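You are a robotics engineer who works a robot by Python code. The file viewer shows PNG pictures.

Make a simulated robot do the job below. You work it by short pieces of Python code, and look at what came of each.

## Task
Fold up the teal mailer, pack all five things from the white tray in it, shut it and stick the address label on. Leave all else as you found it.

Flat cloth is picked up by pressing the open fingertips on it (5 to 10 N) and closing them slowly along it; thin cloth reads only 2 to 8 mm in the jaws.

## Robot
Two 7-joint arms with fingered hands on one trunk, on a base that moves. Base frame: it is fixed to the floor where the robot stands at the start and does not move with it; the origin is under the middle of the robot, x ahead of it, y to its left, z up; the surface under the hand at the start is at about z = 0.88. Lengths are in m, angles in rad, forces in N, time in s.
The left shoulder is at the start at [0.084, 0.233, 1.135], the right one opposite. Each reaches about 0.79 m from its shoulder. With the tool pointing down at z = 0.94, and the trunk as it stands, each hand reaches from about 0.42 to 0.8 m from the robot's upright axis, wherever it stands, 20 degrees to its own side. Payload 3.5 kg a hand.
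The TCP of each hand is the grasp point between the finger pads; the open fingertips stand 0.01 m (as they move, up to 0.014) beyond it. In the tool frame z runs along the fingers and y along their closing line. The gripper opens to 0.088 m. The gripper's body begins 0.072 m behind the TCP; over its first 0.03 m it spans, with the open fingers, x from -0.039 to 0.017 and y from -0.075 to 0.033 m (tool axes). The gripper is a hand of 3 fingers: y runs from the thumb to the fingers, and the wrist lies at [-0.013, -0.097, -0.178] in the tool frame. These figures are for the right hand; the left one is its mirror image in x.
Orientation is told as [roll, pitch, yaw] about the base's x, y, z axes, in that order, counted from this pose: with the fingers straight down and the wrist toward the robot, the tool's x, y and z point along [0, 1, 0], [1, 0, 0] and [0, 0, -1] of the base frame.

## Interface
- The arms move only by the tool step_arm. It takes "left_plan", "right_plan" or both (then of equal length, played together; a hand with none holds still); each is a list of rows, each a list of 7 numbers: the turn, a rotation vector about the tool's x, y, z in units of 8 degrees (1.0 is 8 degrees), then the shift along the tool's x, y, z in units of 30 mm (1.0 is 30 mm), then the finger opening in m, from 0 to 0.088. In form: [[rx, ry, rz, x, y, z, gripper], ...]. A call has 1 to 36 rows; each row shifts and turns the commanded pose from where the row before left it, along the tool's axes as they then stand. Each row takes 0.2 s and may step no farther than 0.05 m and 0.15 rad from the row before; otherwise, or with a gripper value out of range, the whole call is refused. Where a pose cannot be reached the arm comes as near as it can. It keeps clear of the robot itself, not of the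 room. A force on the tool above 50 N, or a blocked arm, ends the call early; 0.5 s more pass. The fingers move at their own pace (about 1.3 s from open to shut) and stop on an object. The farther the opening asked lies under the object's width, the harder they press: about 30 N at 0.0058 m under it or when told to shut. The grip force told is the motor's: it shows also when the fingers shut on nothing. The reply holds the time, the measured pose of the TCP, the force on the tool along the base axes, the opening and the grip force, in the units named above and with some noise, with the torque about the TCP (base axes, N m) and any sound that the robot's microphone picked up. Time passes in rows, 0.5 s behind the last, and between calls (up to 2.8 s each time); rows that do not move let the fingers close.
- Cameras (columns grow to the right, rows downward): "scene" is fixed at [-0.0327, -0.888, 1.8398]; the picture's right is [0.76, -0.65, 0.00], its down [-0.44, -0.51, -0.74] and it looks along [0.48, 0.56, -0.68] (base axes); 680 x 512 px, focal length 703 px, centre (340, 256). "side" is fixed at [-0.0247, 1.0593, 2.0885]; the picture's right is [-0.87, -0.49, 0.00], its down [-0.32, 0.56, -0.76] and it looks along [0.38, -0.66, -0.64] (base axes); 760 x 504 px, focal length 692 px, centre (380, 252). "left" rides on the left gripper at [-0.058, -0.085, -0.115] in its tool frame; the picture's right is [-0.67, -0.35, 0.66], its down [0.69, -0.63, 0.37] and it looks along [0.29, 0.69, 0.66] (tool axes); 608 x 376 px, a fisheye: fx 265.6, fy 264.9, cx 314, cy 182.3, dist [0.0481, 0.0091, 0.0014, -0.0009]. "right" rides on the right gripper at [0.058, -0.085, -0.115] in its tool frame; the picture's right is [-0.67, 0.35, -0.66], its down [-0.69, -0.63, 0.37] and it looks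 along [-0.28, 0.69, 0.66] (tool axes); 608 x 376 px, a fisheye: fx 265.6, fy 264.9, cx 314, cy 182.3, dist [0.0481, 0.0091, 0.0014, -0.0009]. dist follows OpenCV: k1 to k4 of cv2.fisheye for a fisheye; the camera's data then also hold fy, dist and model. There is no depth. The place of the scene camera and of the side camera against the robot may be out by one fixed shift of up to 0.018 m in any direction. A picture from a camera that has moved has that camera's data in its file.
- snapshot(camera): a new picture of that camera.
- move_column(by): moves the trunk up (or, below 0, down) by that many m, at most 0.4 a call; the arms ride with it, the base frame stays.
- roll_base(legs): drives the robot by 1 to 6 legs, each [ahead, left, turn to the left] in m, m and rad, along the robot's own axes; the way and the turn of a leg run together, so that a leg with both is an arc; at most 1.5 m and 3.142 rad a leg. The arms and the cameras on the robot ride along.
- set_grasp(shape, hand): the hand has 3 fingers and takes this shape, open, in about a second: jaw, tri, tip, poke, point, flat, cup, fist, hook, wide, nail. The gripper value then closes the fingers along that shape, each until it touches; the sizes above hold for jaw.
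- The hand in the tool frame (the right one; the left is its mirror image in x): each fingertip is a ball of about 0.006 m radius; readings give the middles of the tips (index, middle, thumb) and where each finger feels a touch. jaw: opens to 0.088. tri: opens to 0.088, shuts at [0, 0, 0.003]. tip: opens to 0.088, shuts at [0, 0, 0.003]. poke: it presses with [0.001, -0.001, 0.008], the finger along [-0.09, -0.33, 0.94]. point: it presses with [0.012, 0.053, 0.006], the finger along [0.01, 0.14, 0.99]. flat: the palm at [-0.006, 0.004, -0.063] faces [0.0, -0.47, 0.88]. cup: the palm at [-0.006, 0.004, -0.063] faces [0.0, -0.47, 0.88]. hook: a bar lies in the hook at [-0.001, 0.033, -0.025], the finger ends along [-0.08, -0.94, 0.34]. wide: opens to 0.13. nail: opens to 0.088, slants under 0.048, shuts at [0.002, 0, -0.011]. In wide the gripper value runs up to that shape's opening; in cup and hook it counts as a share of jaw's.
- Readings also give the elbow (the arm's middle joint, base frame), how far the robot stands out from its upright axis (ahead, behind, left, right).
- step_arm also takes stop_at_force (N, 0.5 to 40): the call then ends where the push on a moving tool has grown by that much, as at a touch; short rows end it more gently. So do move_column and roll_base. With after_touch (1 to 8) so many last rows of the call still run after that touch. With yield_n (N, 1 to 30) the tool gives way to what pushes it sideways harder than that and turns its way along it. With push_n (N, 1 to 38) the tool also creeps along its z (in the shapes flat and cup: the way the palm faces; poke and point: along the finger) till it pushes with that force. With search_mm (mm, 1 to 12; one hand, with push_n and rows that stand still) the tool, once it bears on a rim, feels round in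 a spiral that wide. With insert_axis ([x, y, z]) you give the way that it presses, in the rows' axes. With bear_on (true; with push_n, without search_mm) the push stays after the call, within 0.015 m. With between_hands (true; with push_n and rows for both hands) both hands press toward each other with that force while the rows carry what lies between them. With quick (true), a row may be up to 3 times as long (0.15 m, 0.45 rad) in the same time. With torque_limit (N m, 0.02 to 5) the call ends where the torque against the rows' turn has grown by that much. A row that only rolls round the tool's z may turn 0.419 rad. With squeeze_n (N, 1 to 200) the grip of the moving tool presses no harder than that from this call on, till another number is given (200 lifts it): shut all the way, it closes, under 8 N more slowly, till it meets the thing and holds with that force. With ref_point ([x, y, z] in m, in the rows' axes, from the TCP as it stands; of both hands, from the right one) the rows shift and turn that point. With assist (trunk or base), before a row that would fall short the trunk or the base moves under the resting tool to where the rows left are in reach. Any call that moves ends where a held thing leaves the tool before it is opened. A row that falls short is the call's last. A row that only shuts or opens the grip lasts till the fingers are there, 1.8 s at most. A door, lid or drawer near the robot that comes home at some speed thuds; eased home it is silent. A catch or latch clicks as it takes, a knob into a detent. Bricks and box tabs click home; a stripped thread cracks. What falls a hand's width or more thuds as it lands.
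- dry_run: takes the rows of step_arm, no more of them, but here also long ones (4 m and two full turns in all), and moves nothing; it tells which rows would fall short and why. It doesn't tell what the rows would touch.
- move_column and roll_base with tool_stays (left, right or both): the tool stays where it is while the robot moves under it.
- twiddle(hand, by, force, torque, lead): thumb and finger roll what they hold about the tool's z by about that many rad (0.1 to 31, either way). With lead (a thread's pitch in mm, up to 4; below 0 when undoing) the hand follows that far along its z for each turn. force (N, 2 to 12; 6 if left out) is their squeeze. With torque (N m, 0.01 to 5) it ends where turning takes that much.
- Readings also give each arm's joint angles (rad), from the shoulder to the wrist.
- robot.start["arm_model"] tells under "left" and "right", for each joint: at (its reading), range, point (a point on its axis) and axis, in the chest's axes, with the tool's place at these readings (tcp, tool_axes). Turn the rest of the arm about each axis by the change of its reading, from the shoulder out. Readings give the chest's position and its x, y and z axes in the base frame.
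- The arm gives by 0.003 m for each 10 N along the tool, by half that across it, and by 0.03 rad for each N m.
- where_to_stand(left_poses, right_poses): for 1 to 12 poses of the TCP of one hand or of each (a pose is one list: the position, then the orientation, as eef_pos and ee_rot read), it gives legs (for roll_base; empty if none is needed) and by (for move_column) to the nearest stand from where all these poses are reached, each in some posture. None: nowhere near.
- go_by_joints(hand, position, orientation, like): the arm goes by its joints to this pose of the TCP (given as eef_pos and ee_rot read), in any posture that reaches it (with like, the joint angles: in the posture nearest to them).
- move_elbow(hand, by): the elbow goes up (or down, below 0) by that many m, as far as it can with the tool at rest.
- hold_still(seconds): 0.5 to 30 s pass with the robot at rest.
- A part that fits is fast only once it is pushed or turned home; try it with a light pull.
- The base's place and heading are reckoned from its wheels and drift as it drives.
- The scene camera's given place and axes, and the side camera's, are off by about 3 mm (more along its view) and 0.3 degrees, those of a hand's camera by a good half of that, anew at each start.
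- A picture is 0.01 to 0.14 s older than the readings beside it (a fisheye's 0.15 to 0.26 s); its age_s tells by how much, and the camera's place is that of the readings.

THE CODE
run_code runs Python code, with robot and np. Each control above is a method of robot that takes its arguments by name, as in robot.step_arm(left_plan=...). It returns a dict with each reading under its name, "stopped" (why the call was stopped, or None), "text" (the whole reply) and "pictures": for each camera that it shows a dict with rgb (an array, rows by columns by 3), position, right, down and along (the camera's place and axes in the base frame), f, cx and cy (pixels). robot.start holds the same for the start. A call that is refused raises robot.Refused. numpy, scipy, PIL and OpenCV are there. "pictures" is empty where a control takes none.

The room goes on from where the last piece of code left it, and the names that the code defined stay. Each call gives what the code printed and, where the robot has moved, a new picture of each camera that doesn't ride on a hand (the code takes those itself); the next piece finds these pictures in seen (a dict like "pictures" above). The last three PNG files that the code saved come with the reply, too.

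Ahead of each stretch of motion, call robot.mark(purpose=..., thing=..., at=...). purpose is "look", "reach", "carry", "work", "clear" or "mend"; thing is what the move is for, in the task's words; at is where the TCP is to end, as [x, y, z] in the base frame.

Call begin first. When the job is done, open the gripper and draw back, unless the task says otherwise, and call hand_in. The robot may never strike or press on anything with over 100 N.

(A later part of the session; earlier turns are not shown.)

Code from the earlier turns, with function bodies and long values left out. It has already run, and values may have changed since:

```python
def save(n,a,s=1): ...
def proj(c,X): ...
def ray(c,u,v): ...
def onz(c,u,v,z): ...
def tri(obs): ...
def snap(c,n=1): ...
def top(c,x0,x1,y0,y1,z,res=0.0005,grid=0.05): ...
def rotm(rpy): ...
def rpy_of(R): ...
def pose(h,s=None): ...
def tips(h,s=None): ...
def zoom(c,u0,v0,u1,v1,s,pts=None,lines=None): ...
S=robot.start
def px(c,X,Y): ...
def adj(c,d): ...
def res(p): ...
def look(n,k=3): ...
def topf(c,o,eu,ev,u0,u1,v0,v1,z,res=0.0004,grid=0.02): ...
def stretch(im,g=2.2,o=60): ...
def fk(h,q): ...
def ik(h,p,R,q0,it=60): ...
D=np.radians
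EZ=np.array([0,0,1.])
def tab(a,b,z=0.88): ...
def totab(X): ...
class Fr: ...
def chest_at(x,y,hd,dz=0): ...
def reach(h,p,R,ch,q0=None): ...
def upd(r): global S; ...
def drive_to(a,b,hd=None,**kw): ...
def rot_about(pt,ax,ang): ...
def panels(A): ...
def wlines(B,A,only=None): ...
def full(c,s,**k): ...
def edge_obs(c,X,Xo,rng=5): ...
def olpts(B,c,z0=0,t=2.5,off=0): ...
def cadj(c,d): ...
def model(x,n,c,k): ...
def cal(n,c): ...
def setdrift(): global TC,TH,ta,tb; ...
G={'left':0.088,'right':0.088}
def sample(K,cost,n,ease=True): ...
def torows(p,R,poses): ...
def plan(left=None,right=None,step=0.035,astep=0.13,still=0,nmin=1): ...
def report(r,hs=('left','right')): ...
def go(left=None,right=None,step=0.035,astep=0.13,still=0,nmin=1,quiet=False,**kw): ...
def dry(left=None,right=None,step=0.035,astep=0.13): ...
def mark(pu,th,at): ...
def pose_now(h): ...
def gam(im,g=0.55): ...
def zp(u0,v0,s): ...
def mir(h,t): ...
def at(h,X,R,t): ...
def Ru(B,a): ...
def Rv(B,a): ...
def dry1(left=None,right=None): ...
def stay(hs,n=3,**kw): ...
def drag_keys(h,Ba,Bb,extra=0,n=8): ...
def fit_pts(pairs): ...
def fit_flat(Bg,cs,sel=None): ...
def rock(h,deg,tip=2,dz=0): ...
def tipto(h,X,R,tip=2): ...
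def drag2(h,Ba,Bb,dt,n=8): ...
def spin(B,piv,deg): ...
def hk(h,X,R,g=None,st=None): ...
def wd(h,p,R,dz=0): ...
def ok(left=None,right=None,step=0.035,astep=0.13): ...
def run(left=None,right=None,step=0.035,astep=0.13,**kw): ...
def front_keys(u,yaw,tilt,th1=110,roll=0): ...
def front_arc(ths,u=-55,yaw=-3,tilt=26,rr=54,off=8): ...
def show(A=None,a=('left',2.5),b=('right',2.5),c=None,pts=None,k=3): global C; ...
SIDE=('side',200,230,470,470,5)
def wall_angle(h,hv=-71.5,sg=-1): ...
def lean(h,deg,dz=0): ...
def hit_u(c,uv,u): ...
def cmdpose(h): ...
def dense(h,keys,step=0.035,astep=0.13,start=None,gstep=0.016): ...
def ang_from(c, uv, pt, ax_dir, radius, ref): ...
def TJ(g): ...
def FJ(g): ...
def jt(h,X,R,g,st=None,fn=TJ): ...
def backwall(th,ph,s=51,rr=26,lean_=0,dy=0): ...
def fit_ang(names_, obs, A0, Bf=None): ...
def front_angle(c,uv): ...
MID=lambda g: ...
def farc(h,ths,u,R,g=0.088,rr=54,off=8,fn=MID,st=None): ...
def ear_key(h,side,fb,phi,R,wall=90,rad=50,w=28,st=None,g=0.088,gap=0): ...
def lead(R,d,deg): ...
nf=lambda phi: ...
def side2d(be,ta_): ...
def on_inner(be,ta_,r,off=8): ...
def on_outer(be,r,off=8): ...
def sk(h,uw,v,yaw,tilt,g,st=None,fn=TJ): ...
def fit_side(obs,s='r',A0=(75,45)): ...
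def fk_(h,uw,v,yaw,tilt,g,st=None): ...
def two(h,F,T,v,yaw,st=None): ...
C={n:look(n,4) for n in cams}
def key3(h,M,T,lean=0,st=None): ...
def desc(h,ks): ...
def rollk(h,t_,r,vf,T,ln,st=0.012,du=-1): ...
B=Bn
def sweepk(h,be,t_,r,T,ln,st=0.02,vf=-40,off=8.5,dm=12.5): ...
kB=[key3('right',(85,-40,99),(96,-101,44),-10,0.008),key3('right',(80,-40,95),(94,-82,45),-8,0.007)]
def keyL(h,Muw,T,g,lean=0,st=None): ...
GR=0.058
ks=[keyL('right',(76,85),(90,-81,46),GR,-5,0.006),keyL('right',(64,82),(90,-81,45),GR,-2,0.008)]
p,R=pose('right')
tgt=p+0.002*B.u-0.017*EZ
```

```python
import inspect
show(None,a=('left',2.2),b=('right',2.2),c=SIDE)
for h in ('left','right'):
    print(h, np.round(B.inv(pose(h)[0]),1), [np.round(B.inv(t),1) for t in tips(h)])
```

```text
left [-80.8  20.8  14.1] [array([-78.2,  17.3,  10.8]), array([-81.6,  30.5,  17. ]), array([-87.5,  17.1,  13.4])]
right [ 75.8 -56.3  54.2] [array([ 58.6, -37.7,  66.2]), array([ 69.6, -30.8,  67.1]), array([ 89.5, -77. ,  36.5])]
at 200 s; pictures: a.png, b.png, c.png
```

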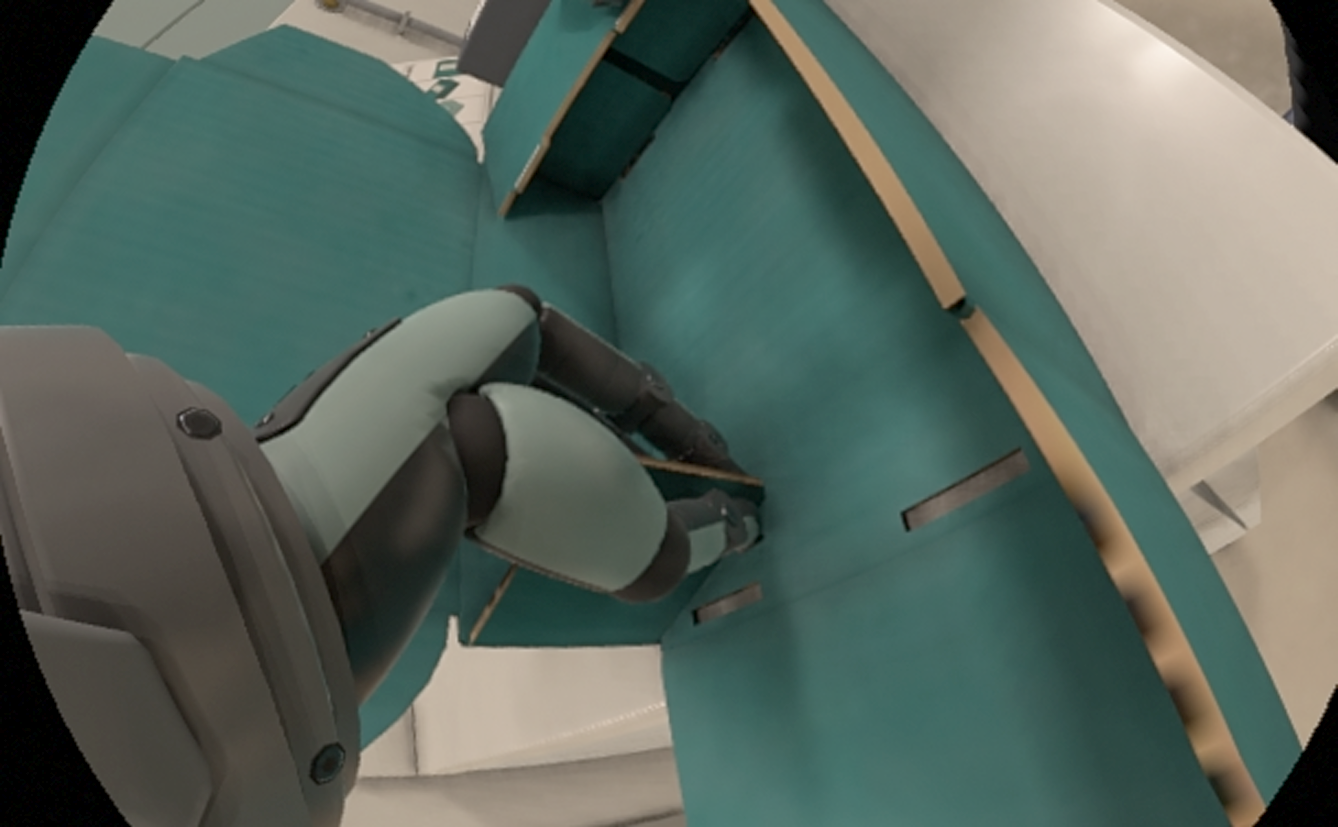

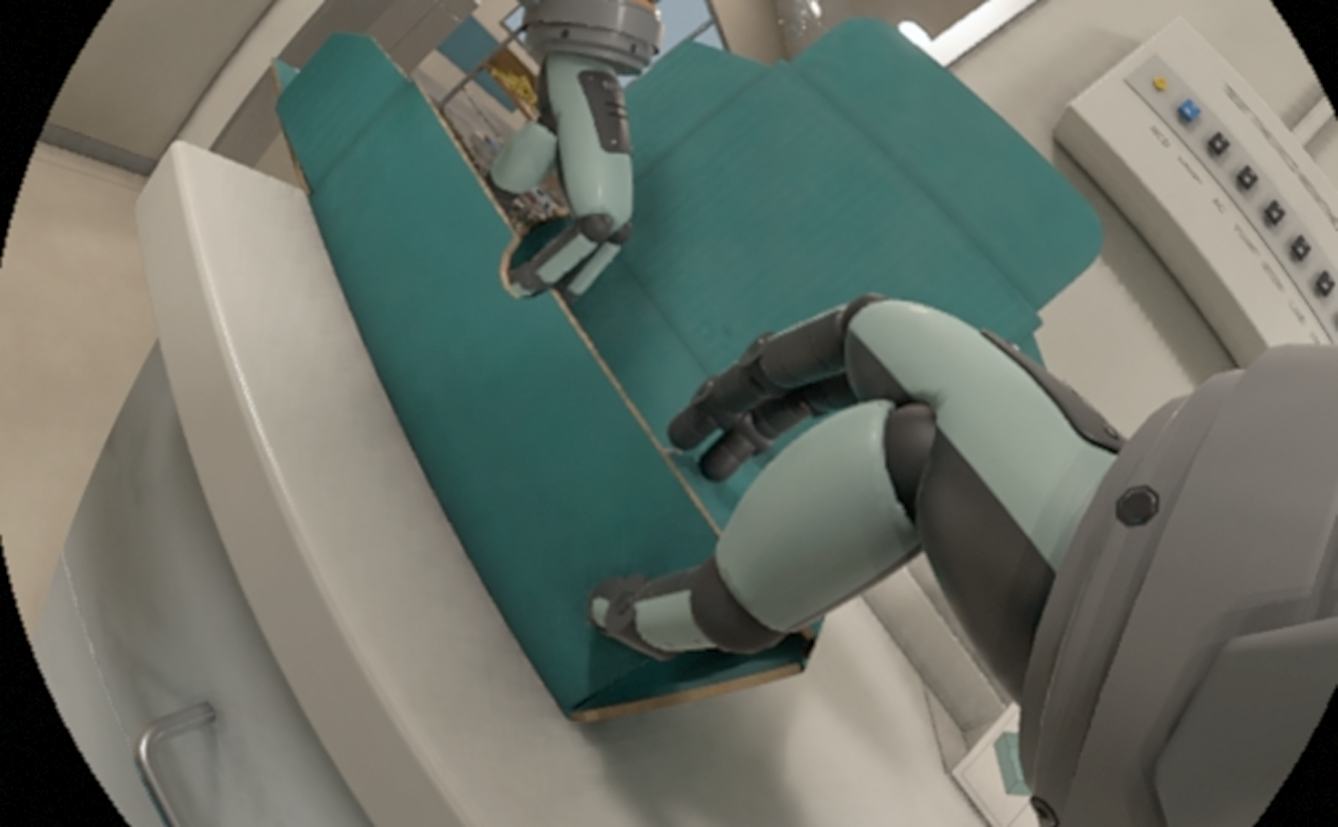

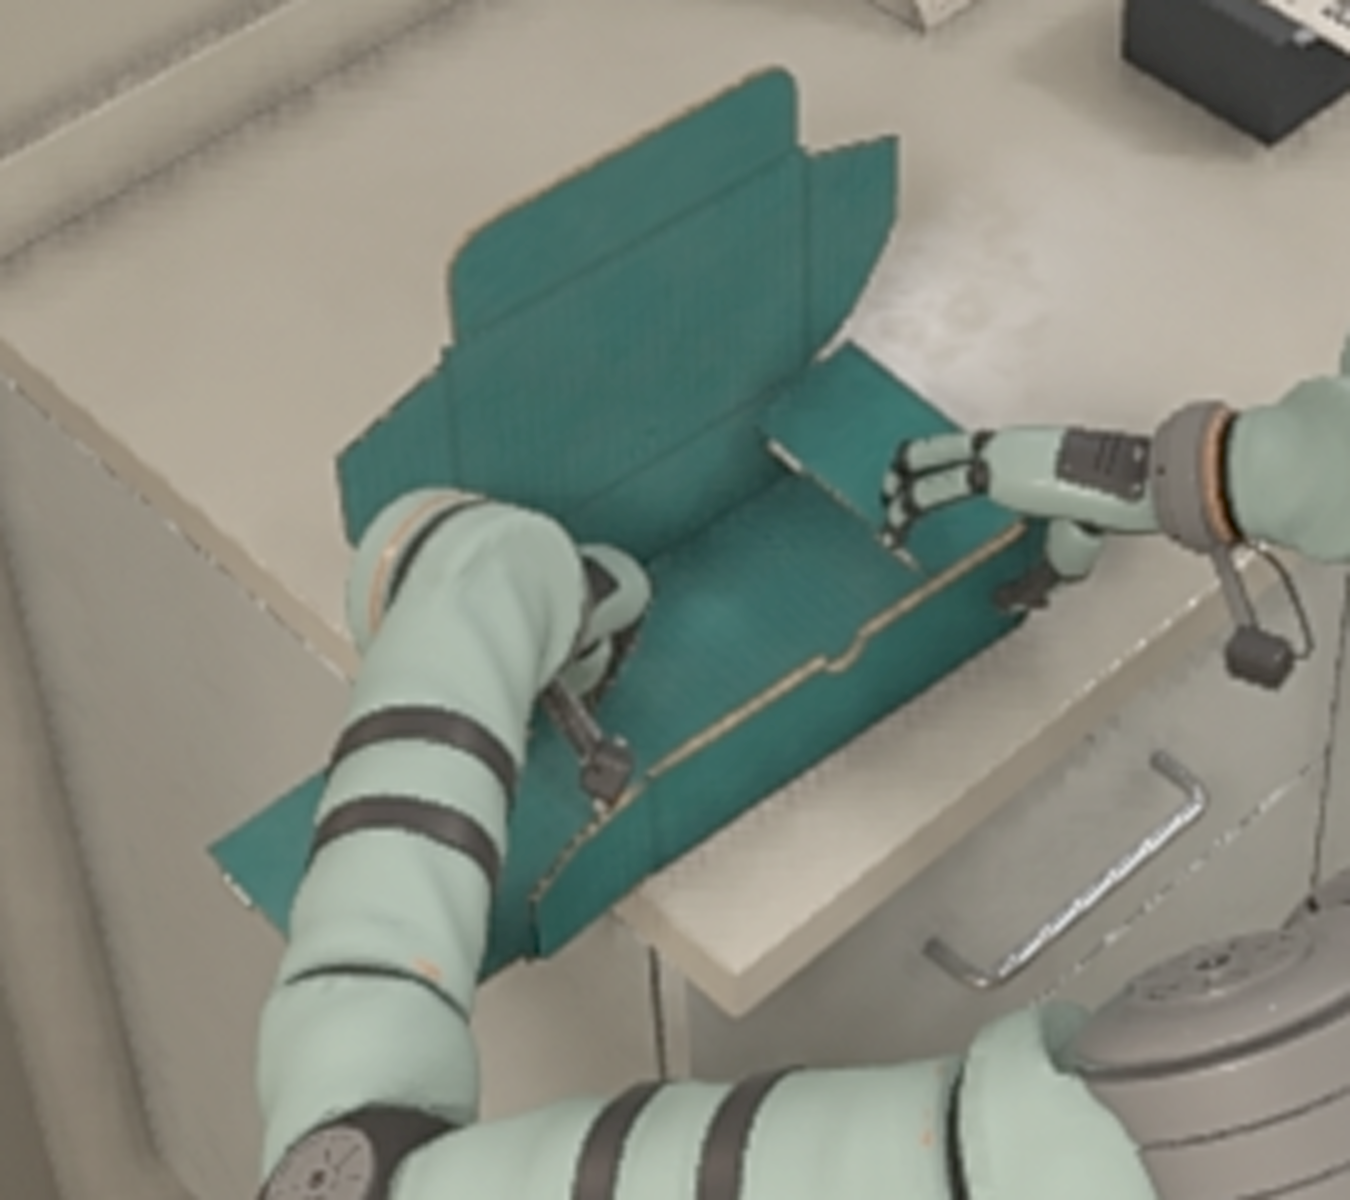

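```python
def keyA(h,Muw,T,lean=0,st=None,tt=None):
    """keeps the fingers as they stand; middle tip at (u,w), thumb tip at T; M's v follows"""
    s=1 if h=='right' else -1
    tt=np.array(S[h+'_fingertips']) if tt is None else tt
    m,t=tt[1],tt[2]; L=np.linalg.norm(m-t)*1000
    dv=np.sqrt(L*L-(Muw[0]-T[0])**2-(Muw[1]-T[2])**2)
    M=B.p(s*Muw[0],T[1]+dv,Muw[1]); Tw=B.p(s*T[0],T[1],T[2]); y=(M-Tw)/np.linalg.norm(M-Tw)
    zd=-EZ*np.cos(D(lean))+s*B.u*np.sin(D(lean)); z=zd-(zd@y)*y; z/=np.linalg.norm(z); x=np.cross(y,z)
    yt=(m-t)/np.linalg.norm(m-t); zt=np.array([0,0,1.])-yt[2]*yt; zt/=np.linalg.norm(zt); xt=np.cross(yt,zt)
    R=np.stack([x,y,z],1)@np.stack([xt,yt,zt],1).T
    k=(M-R@m,R,G[h]); return k if st is None else k+(st,)
def descA(h,ks):
    tt=np.array(S[h+'_fingertips'])
    for k in ks:
        e=np.degrees(rpy_of(k[1]))
        print(B.inv(k[0]+tt@k[1].T).round(0).tolist(),'yaw %.0f tilt %.0f roll %.0f wd %.3f'%(e[2]-np.degrees(B.hd),-e[1],e[0],wd(h,k[0],k[1])))
report(S)
p,R=pose('right'); print('z axis in box', R[:,2]@B.u,R[:,2]@B.v,R[2,2])
for ln in (-20,-15,-10,0):
    descA('right',[keyA('right',(69.6,67),(89.5,-77,36.5),ln)])
```

```text
STOPPED: stopped in row 6 (right hand): the force on the tool changed by as much as was asked; the commanded pose now lies on the row's line, as far along as the tool got
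left tcp [-80.8  20.8  14.1] yaw -70.9 tilt -0.1 roll 13.5 F [-0.7 -2.6 16.1] g 0.0024 29.8 tips [[-78.2, 17.3, 10.8], [-81.6, 30.5, 17.0], [-87.5, 17.1, 13.4]]
right tcp [ 75.8 -56.3  54.2] yaw 34.3 tilt 31.9 roll -2.8 F [-0.7 -1.5  1.4] g 0.0451 0.9 tips [[58.6, -37.7, 66.2], [69.6, -30.8, 67.1], [89.5, -77.0, 36.5]]
  | left_still pressing with: 16
  | left_touch: [[-0.0058, 0.0008, 0.0045], [0.0097, -0.0016, -0.0002], [-0.0009, -0.0042, 0.0017]]
  | right_touch: [-, [-0.0131, 0.0267, 0.01], [-0.003, -0.0256, 0.0052]]
  | right joints allow a turn about the tool's z of: [1.745, -4.189]
  | stopped in row 6 (right hand): the force on the tool changed by as much as was asked; the commanded pose now lies on the row's line, as far along as the tool got
z axis in box -0.2574854566826358 0.462523008253784 -0.8483947821815055
[[60.0, -39.0, 69.0], [70.0, -31.0, 67.0], [90.0, -77.0, 36.0]] yaw 34 tilt 34 roll 14 wd 0.330
[[59.0, -39.0, 68.0], [70.0, -31.0, 67.0], [89.0, -77.0, 37.0]] yaw 34 tilt 34 roll 9 wd 0.323
[[59.0, -38.0, 68.0], [70.0, -31.0, 67.0], [90.0, -77.0, 36.0]] yaw 34 tilt 33 roll 4 wd 0.318
[[58.0, -37.0, 66.0], [70.0, -31.0, 67.0], [90.0, -77.0, 36.0]] yaw 34 tilt 31 roll -6 wd 0.314
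at 200 s; pictures: none, as the robot has not moved
```

```python
h='right'
ks=[keyA(h,(72,58),(90,-77,33),-3,0.006),
    keyA(h,(72.5,47),(90.5,-77,29),-1,0.006),
    keyA(h,(76,37),(92,-77,26),2,0.006),
    keyA(h,(83,29),(94,-77,24),6,0.006),
    keyA(h,(90,25),(96,-77,24),10,0.005)]
descA(h,ks); print(ok(right=ks))
```

```text
[[61.0, -33.0, 57.0], [72.0, -27.0, 58.0], [90.0, -77.0, 33.0]] yaw 30 tilt 26 roll -1 wd 0.319
[[61.0, -30.0, 46.0], [72.0, -24.0, 47.0], [90.0, -77.0, 29.0]] yaw 29 tilt 18 roll -2 wd 0.329
[[64.0, -27.0, 36.0], [76.0, -21.0, 37.0], [92.0, -77.0, 26.0]] yaw 26 tilt 11 roll -4 wd 0.342
[[71.0, -24.0, 27.0], [83.0, -19.0, 29.0], [94.0, -77.0, 24.0]] yaw 20 tilt 4 roll -7 wd 0.359
[[78.0, -22.0, 22.0], [90.0, -18.0, 25.0], [96.0, -77.0, 24.0]] yaw 15 tilt -0 roll -10 wd 0.375
True
at 200 s; pictures: scene, side
```

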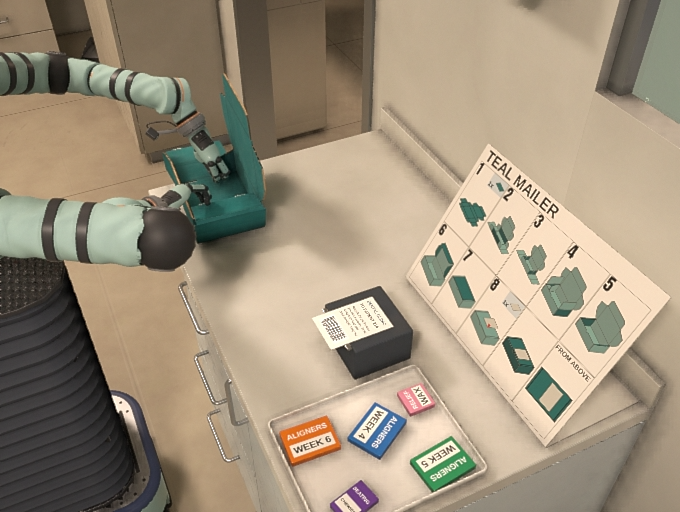

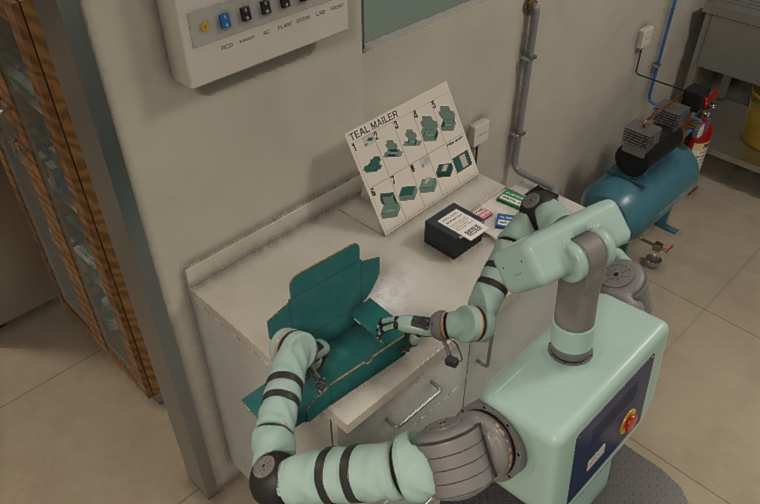

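```python
mark('work','right inner wall of the teal mailer',ks[-1][0])
r=go(right=ks,stop_at_force=9)
show(None,a=('left',2.2),b=('right',2.2),c=SIDE)
```

```text
STOPPED: stopped in row 3 (right hand): the force on the tool changed by as much as was asked; the commanded pose now lies on the row's line, as far along as the tool got
right tcp [ 74.6 -55.7  54.8] yaw 31.4 tilt 27.1 roll -2.2 F [-0.1 -2.7  2.9] g 0.0453 0.9 tips [[56.7, -35.2, 65.2], [69.2, -29.1, 65.5], [86.5, -77.8, 38.7]]
  | left_still pressing with: 16
  | left_touch: [[-0.0061, 0.0012, 0.0043], [0.0073, -0.0018, 0.0001], [-0.001, -0.0027, 0.0008]]
  | right_touch: [-, [-0.0128, 0.0267, 0.0092], [-0.0019, -0.025, 0.0047]]
  | right joints allow a turn about the tool's z of: [1.571, -4.014]
  | stopped in row 3 (right hand): the force on the tool changed by as much as was asked; the commanded pose now lies on the row's line, as far along as the tool got
at 201 s; pictures: scene, side, a.png, b.png, c.png
```

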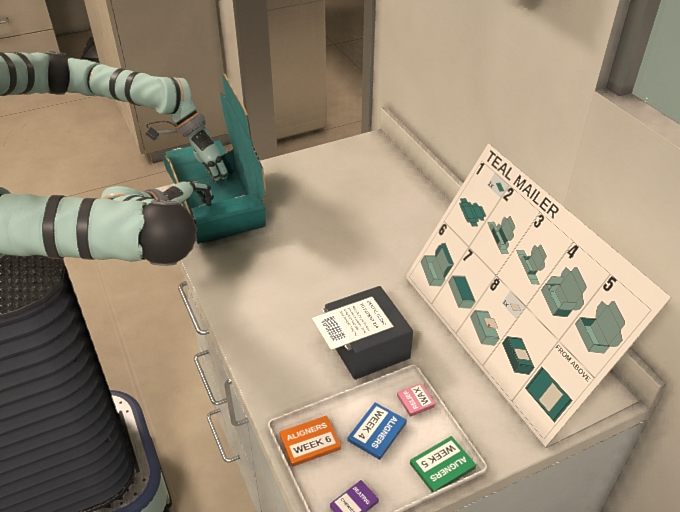

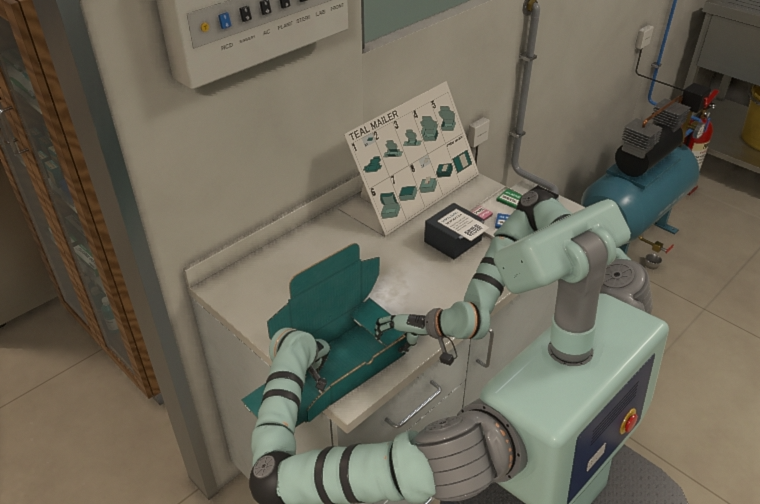

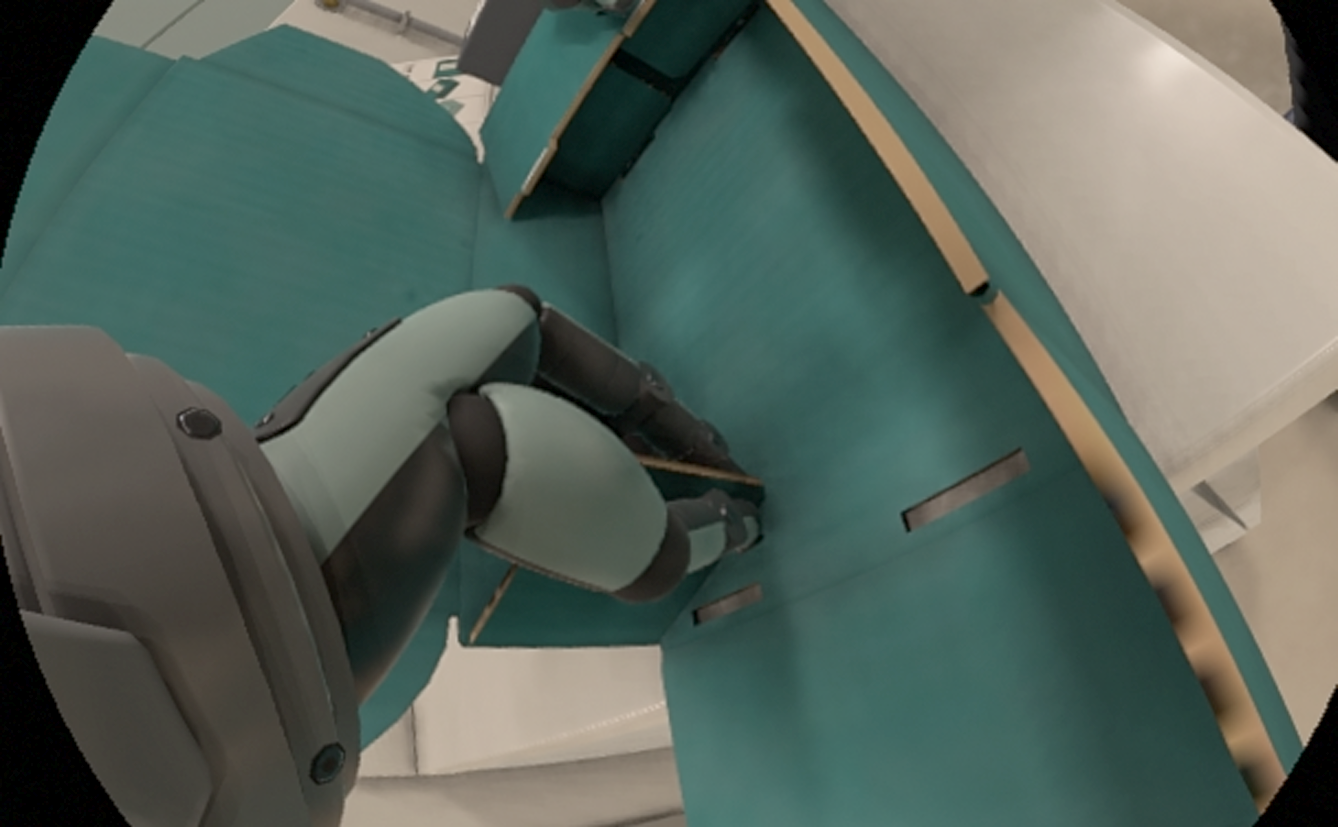

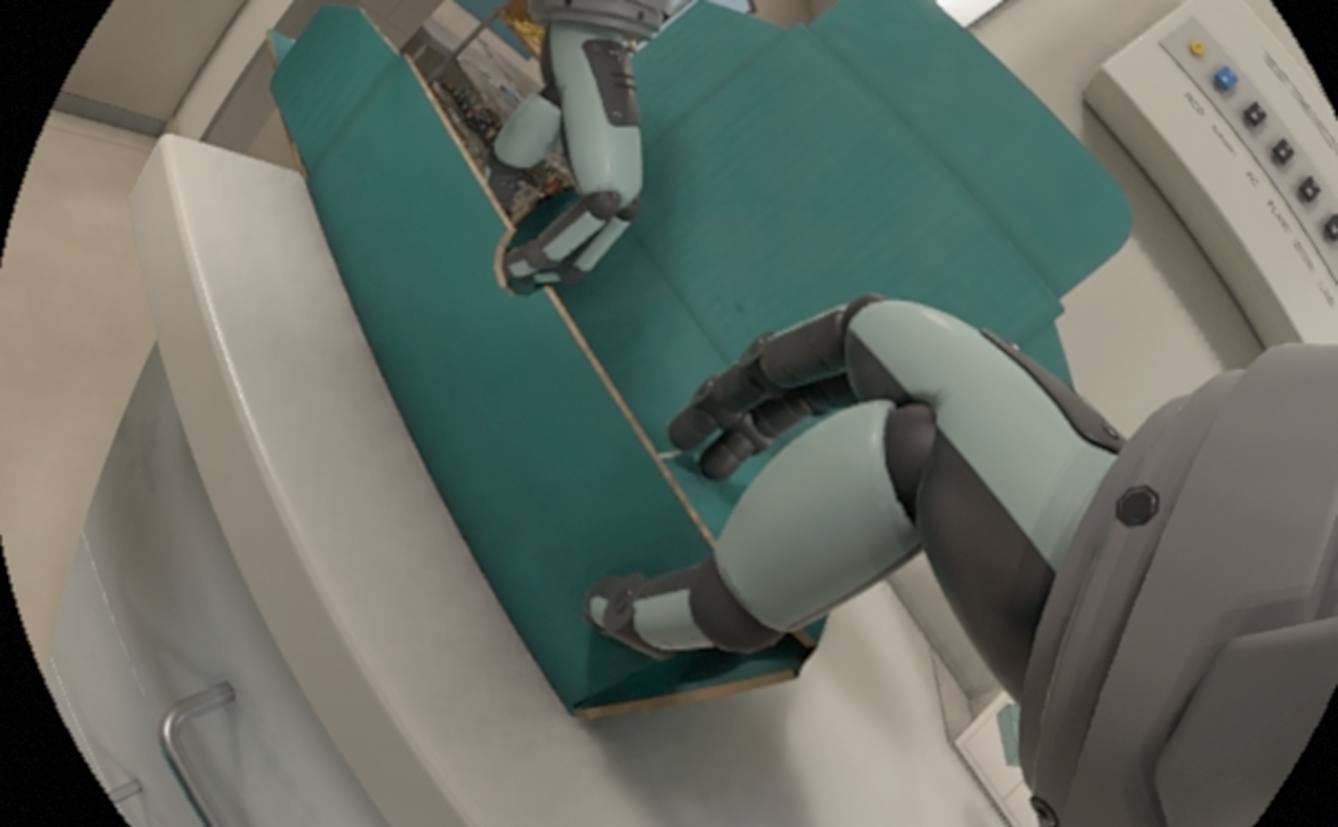

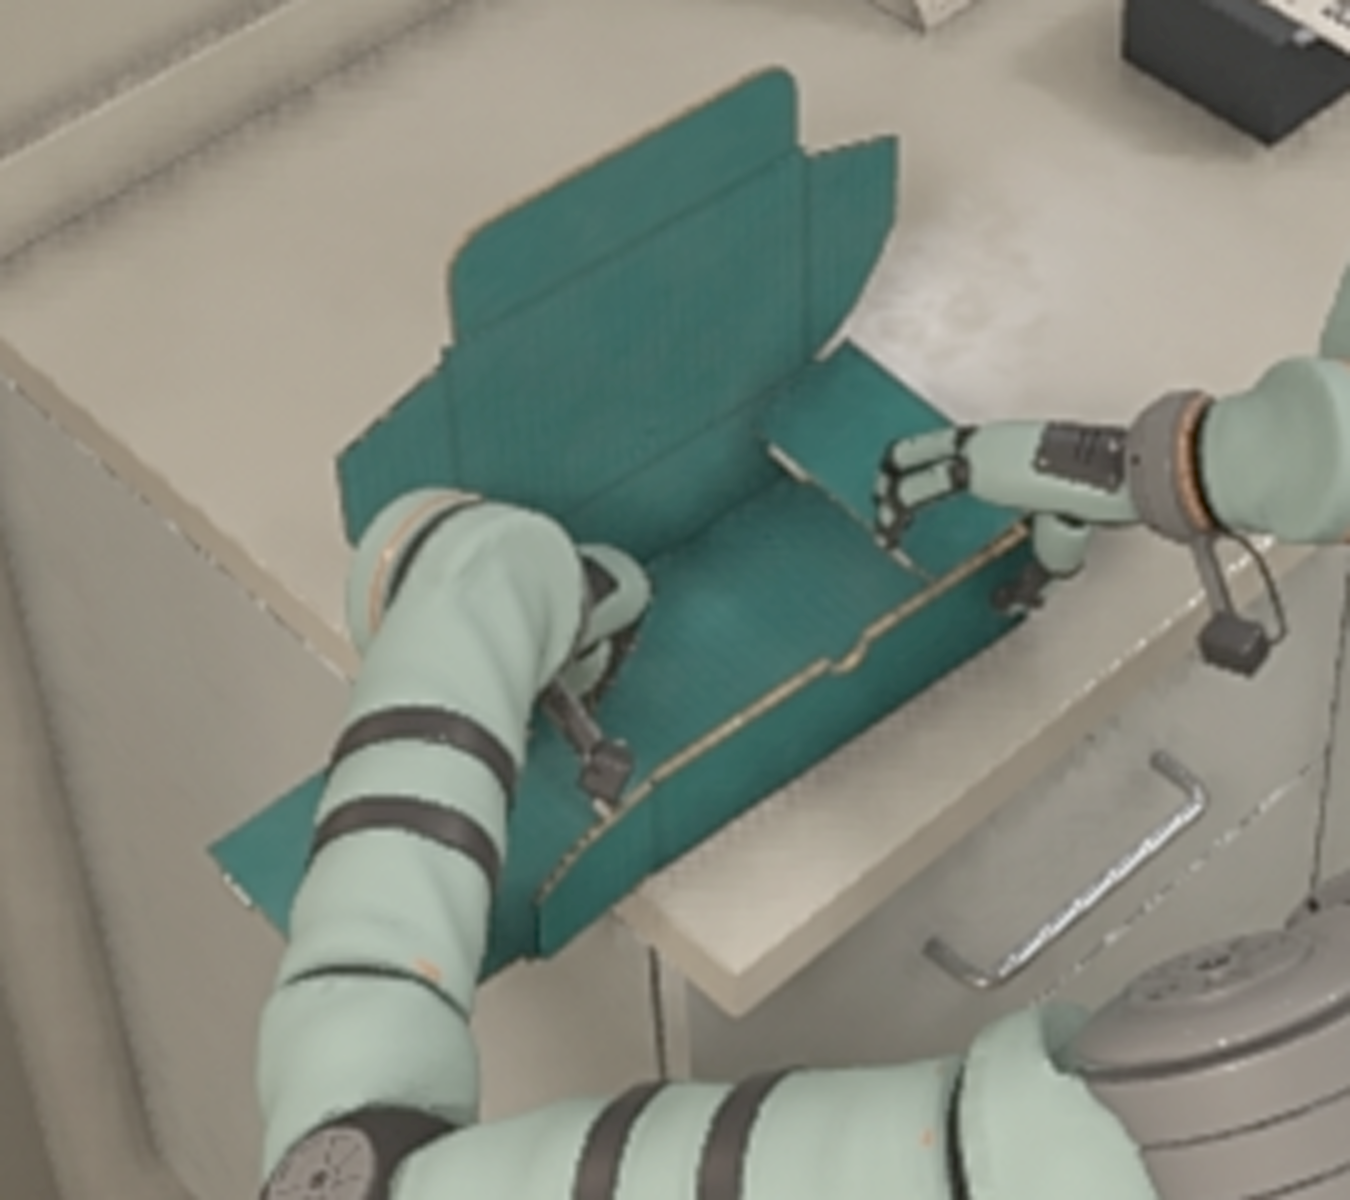

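```python
g=0.07
ks=[keyA(h,(77,68.5),(93,-78.5,41),-3,0.008),
    keyL(h,(79,69),(106,-100,43),g,-3,0.009),
    keyL(h,(79,69.5),(128,-90,45),g,-3,0.01),
    keyL(h,(79,69.5),(142,-73,47),g,-3,0.01),
    keyL(h,(79,69.5),(137,-58,48),g,-3,0.01),
    keyL(h,(77,69),(130,-55,48),g,-3,0.008),
    keyL(h,(71,62),(122,-55,48),g,-3,0.006),
    keyL(h,(69,51),(117.5,-55,46),g,-2,0.006),
    keyL(h,(72,40),(116.5,-55,40),g,0,0.006)]
descA(h,ks[:1]); desc(h,ks[1:]); print(ok(right=ks))
for k in ks[1:]:
    print(B.inv(k[0]+k[1]@np.array([0.005,g/2+0.006,0.003])).round(0))
```

```text
[[64.0, -36.0, 68.0], [77.0, -30.0, 68.0], [93.0, -78.0, 41.0]] yaw 30 tilt 28 roll -2 wd 0.309
[ 79. -27.  69.] [ 106. -100.   43.] g 0.070 yaw 27 tilt 19 roll 1 wd 0.304
[ 79. -28.  70.] [128. -90.  45.] g 0.070 yaw 45 tilt 17 roll 0 wd 0.316
[ 79. -25.  70.] [142. -73.  47.] g 0.070 yaw 59 tilt 16 roll 0 wd 0.345
[79. -3. 70.] [137. -58.  48.] g 0.070 yaw 53 tilt 15 roll 0 wd 0.354
[77.  5. 69.] [130. -55.  48.] g 0.070 yaw 48 tilt 15 roll 1 wd 0.353
[71.  8. 62.] [122. -55.  48.] g 0.070 yaw 45 tilt 10 roll 1 wd 0.362
[69. 12. 51.] [117. -55.  46.] g 0.070 yaw 42 tilt 4 roll 1 wd 0.377
[72. 14. 40.] [116. -55.  40.] g 0.070 yaw 39 tilt -0 roll 0 wd 0.385
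True
[ 67. -33.  69.]
[ 69. -38.  70.]
[ 72. -37.  70.]
[ 71. -15.  70.]
[68. -6. 69.]
[61. -2. 62.]
[59.  2. 51.]
[61.  6. 40.]
at 201 s; pictures: scene, side
```

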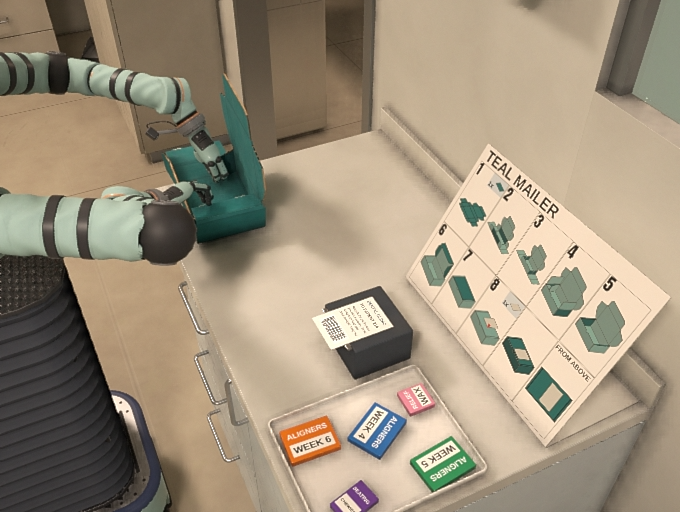

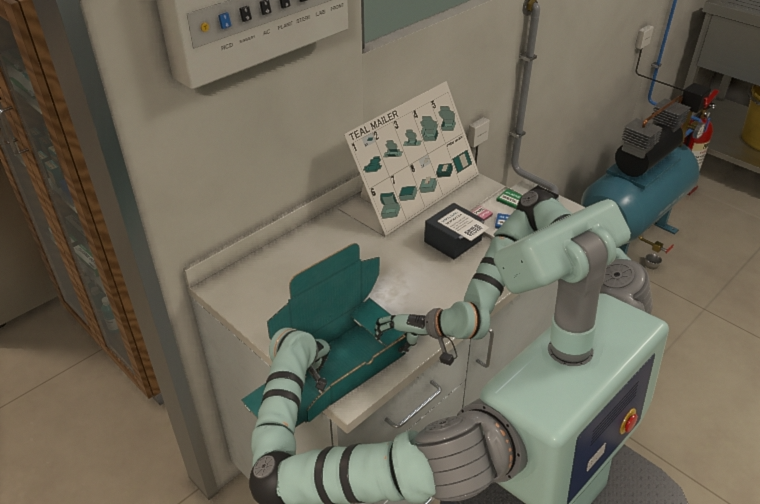

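```python
mark('work','right side wall of the teal mailer',ks[-1][0])
r=go(right=ks,stop_at_force=8)
show(None,a=('left',2.2),b=('right',2.2),c=SIDE)
```

```text
STOPPED: stopped in row 13 (right hand): the force on the tool changed by as much as was asked; the commanded pose now lies on the row's line, as far along as the tool got
right tcp [ 95.8 -25.9  60. ] yaw 45.9 tilt 10.4 roll 1.4 F [-0.2  0.2  1.7] g 0.0717 0.1 tips [[62.9, -0.8, 65.3], [74.2, 9.8, 63.3], [124.1, -54.1, 50.0]]
  | left_still pressing with: 16
  | left_touch: [[-0.0055, 0.0012, 0.0039], [0.0079, -0.0008, -0.0002], [-0.0027, -0.0038, 0.0015]]
  | right_touch: [-, [-0.0139, 0.0422, 0.0101], [0.0052, -0.037, -0.0127]]
  | right joints allow a turn about the tool's z of: [1.222, -5.411]
  | stopped in row 13 (right hand): the force on the tool changed by as much as was asked; the commanded pose now lies on the row's line, as far along as the tool got
at 205 s; pictures: scene, side, a.png, b.png, c.png
```

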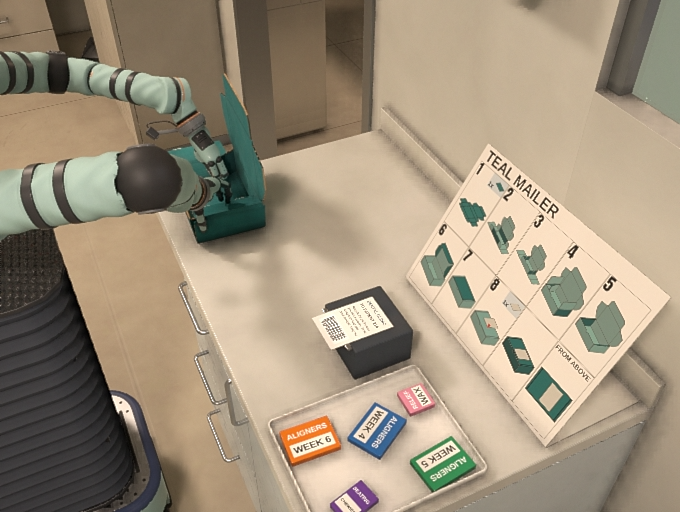

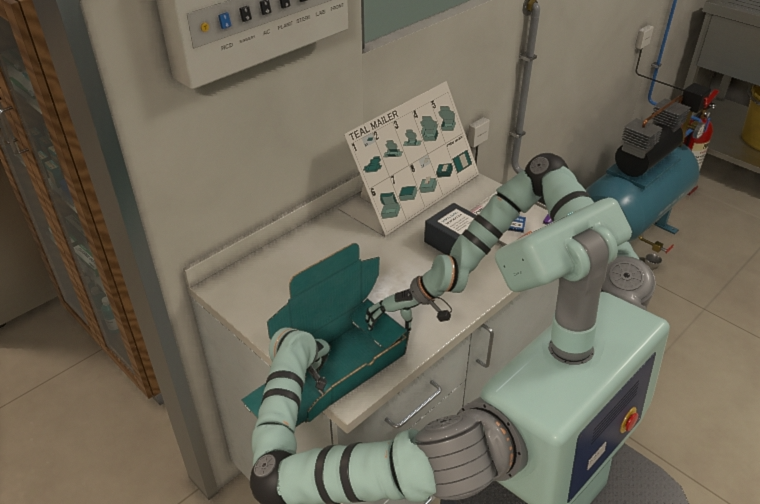

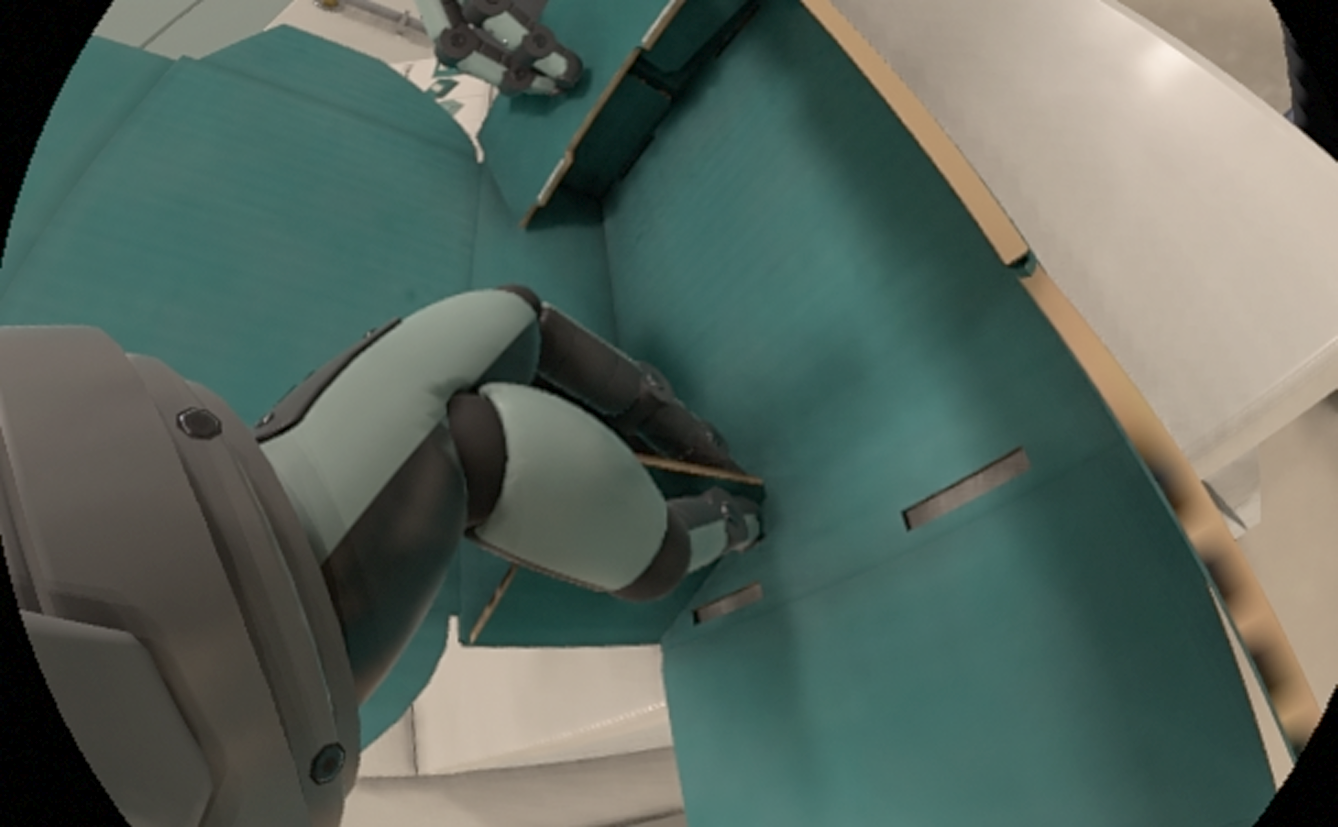

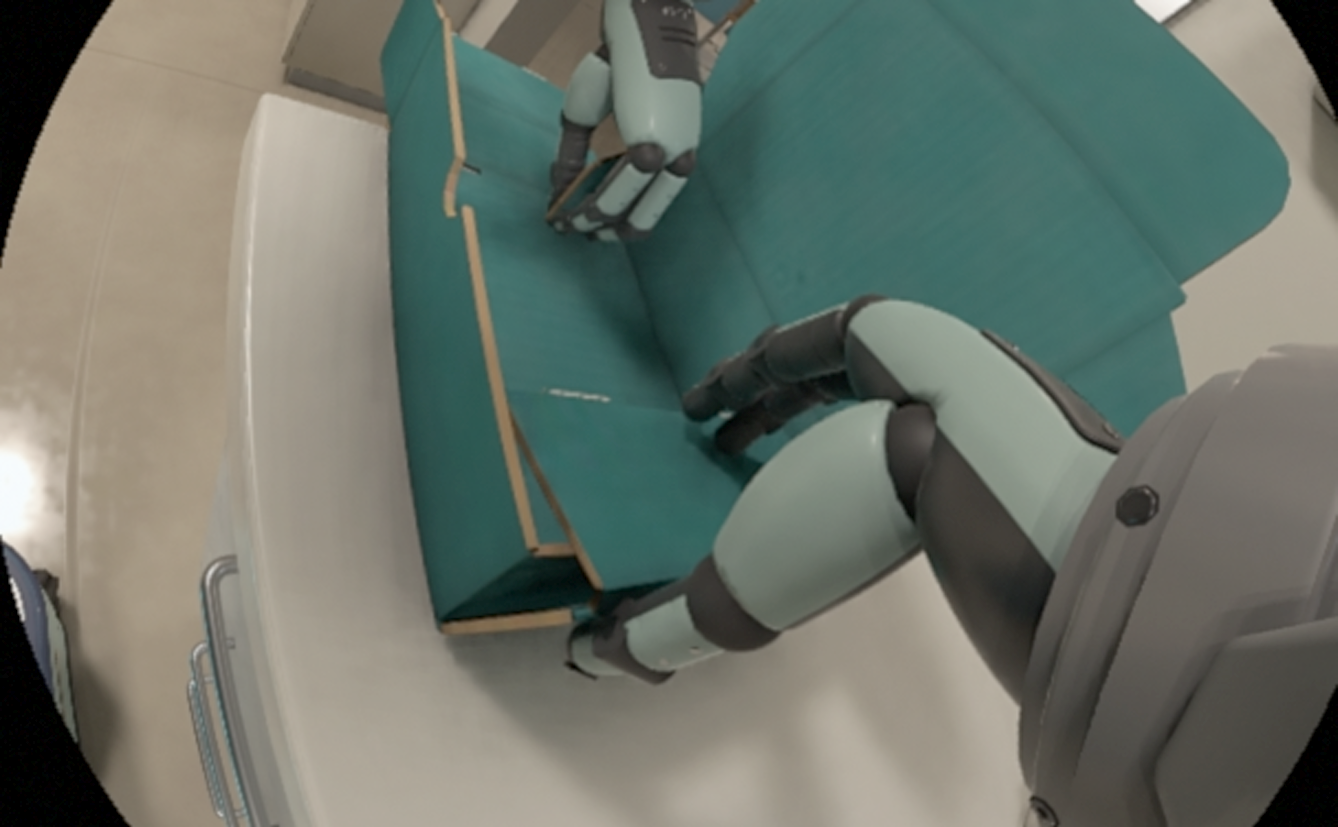

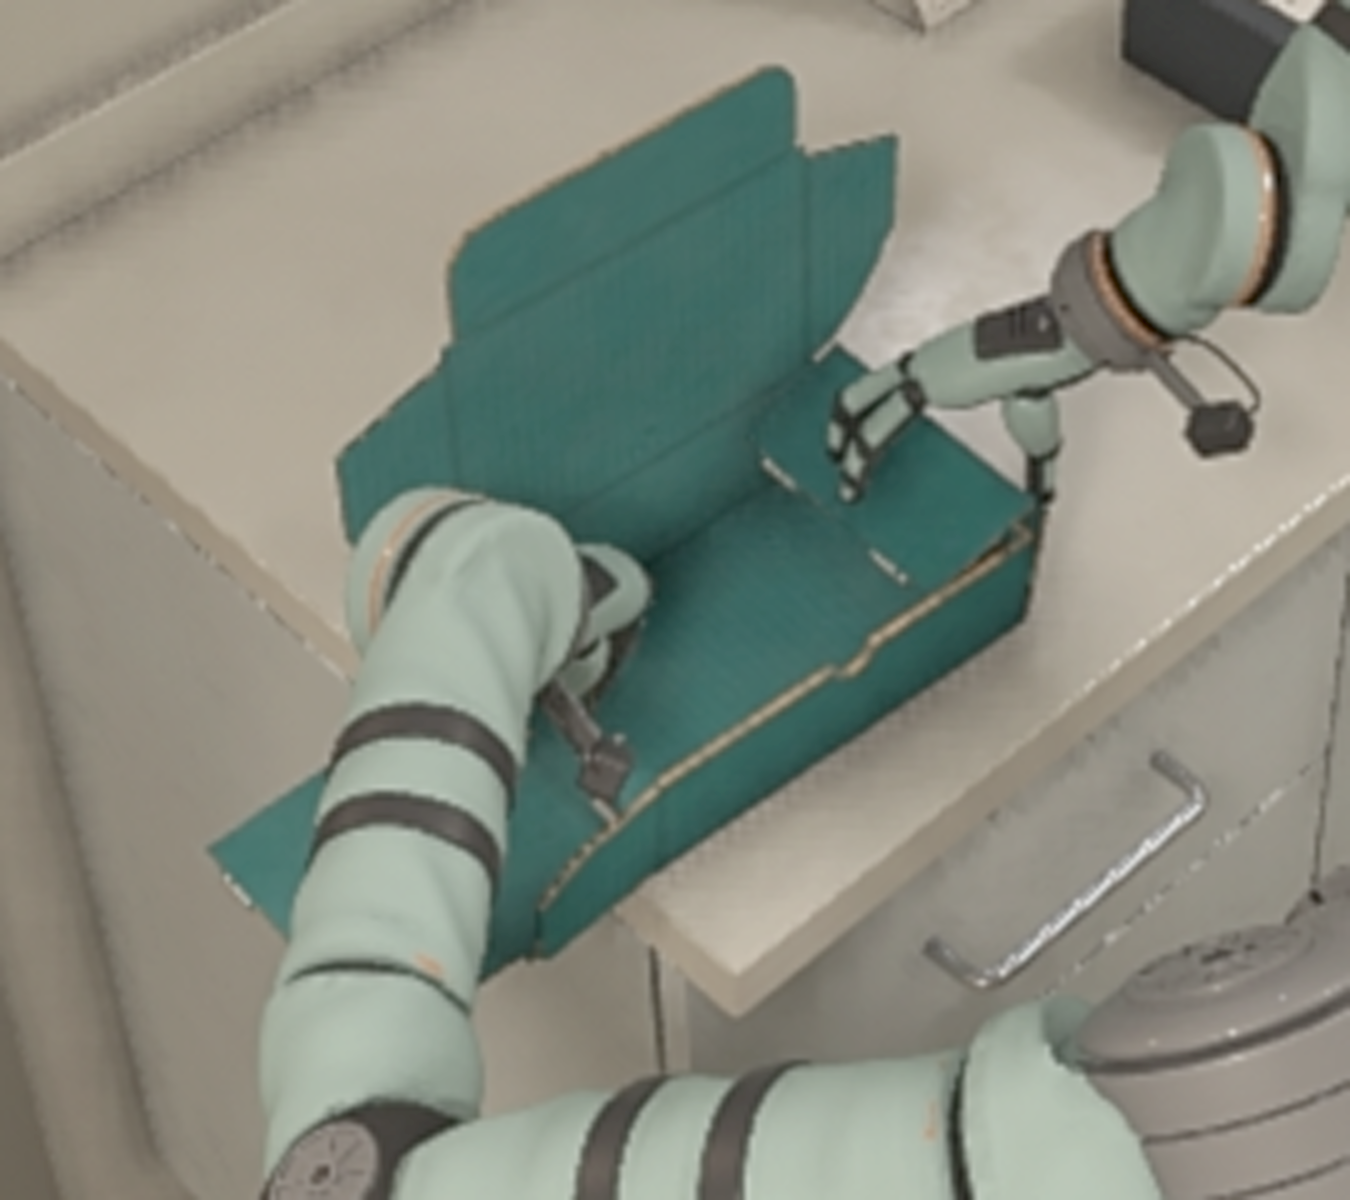

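```python
p,R=pose('right')
for t in S['right_touch']:
    if t is not None and t!='-': print(B.inv(p+R@np.array(t)).round(1))
save('a.png',gam(zoom(C['left'],190,0,370,130,7),0.55))
save('b.png',gam(zoom(C['right'],180,160,340,310,7),0.55))
```

```text
[74.1 14.1 57.4]
[120.2 -56.3  65.9]
at 205 s; pictures: a.png, b.png
```

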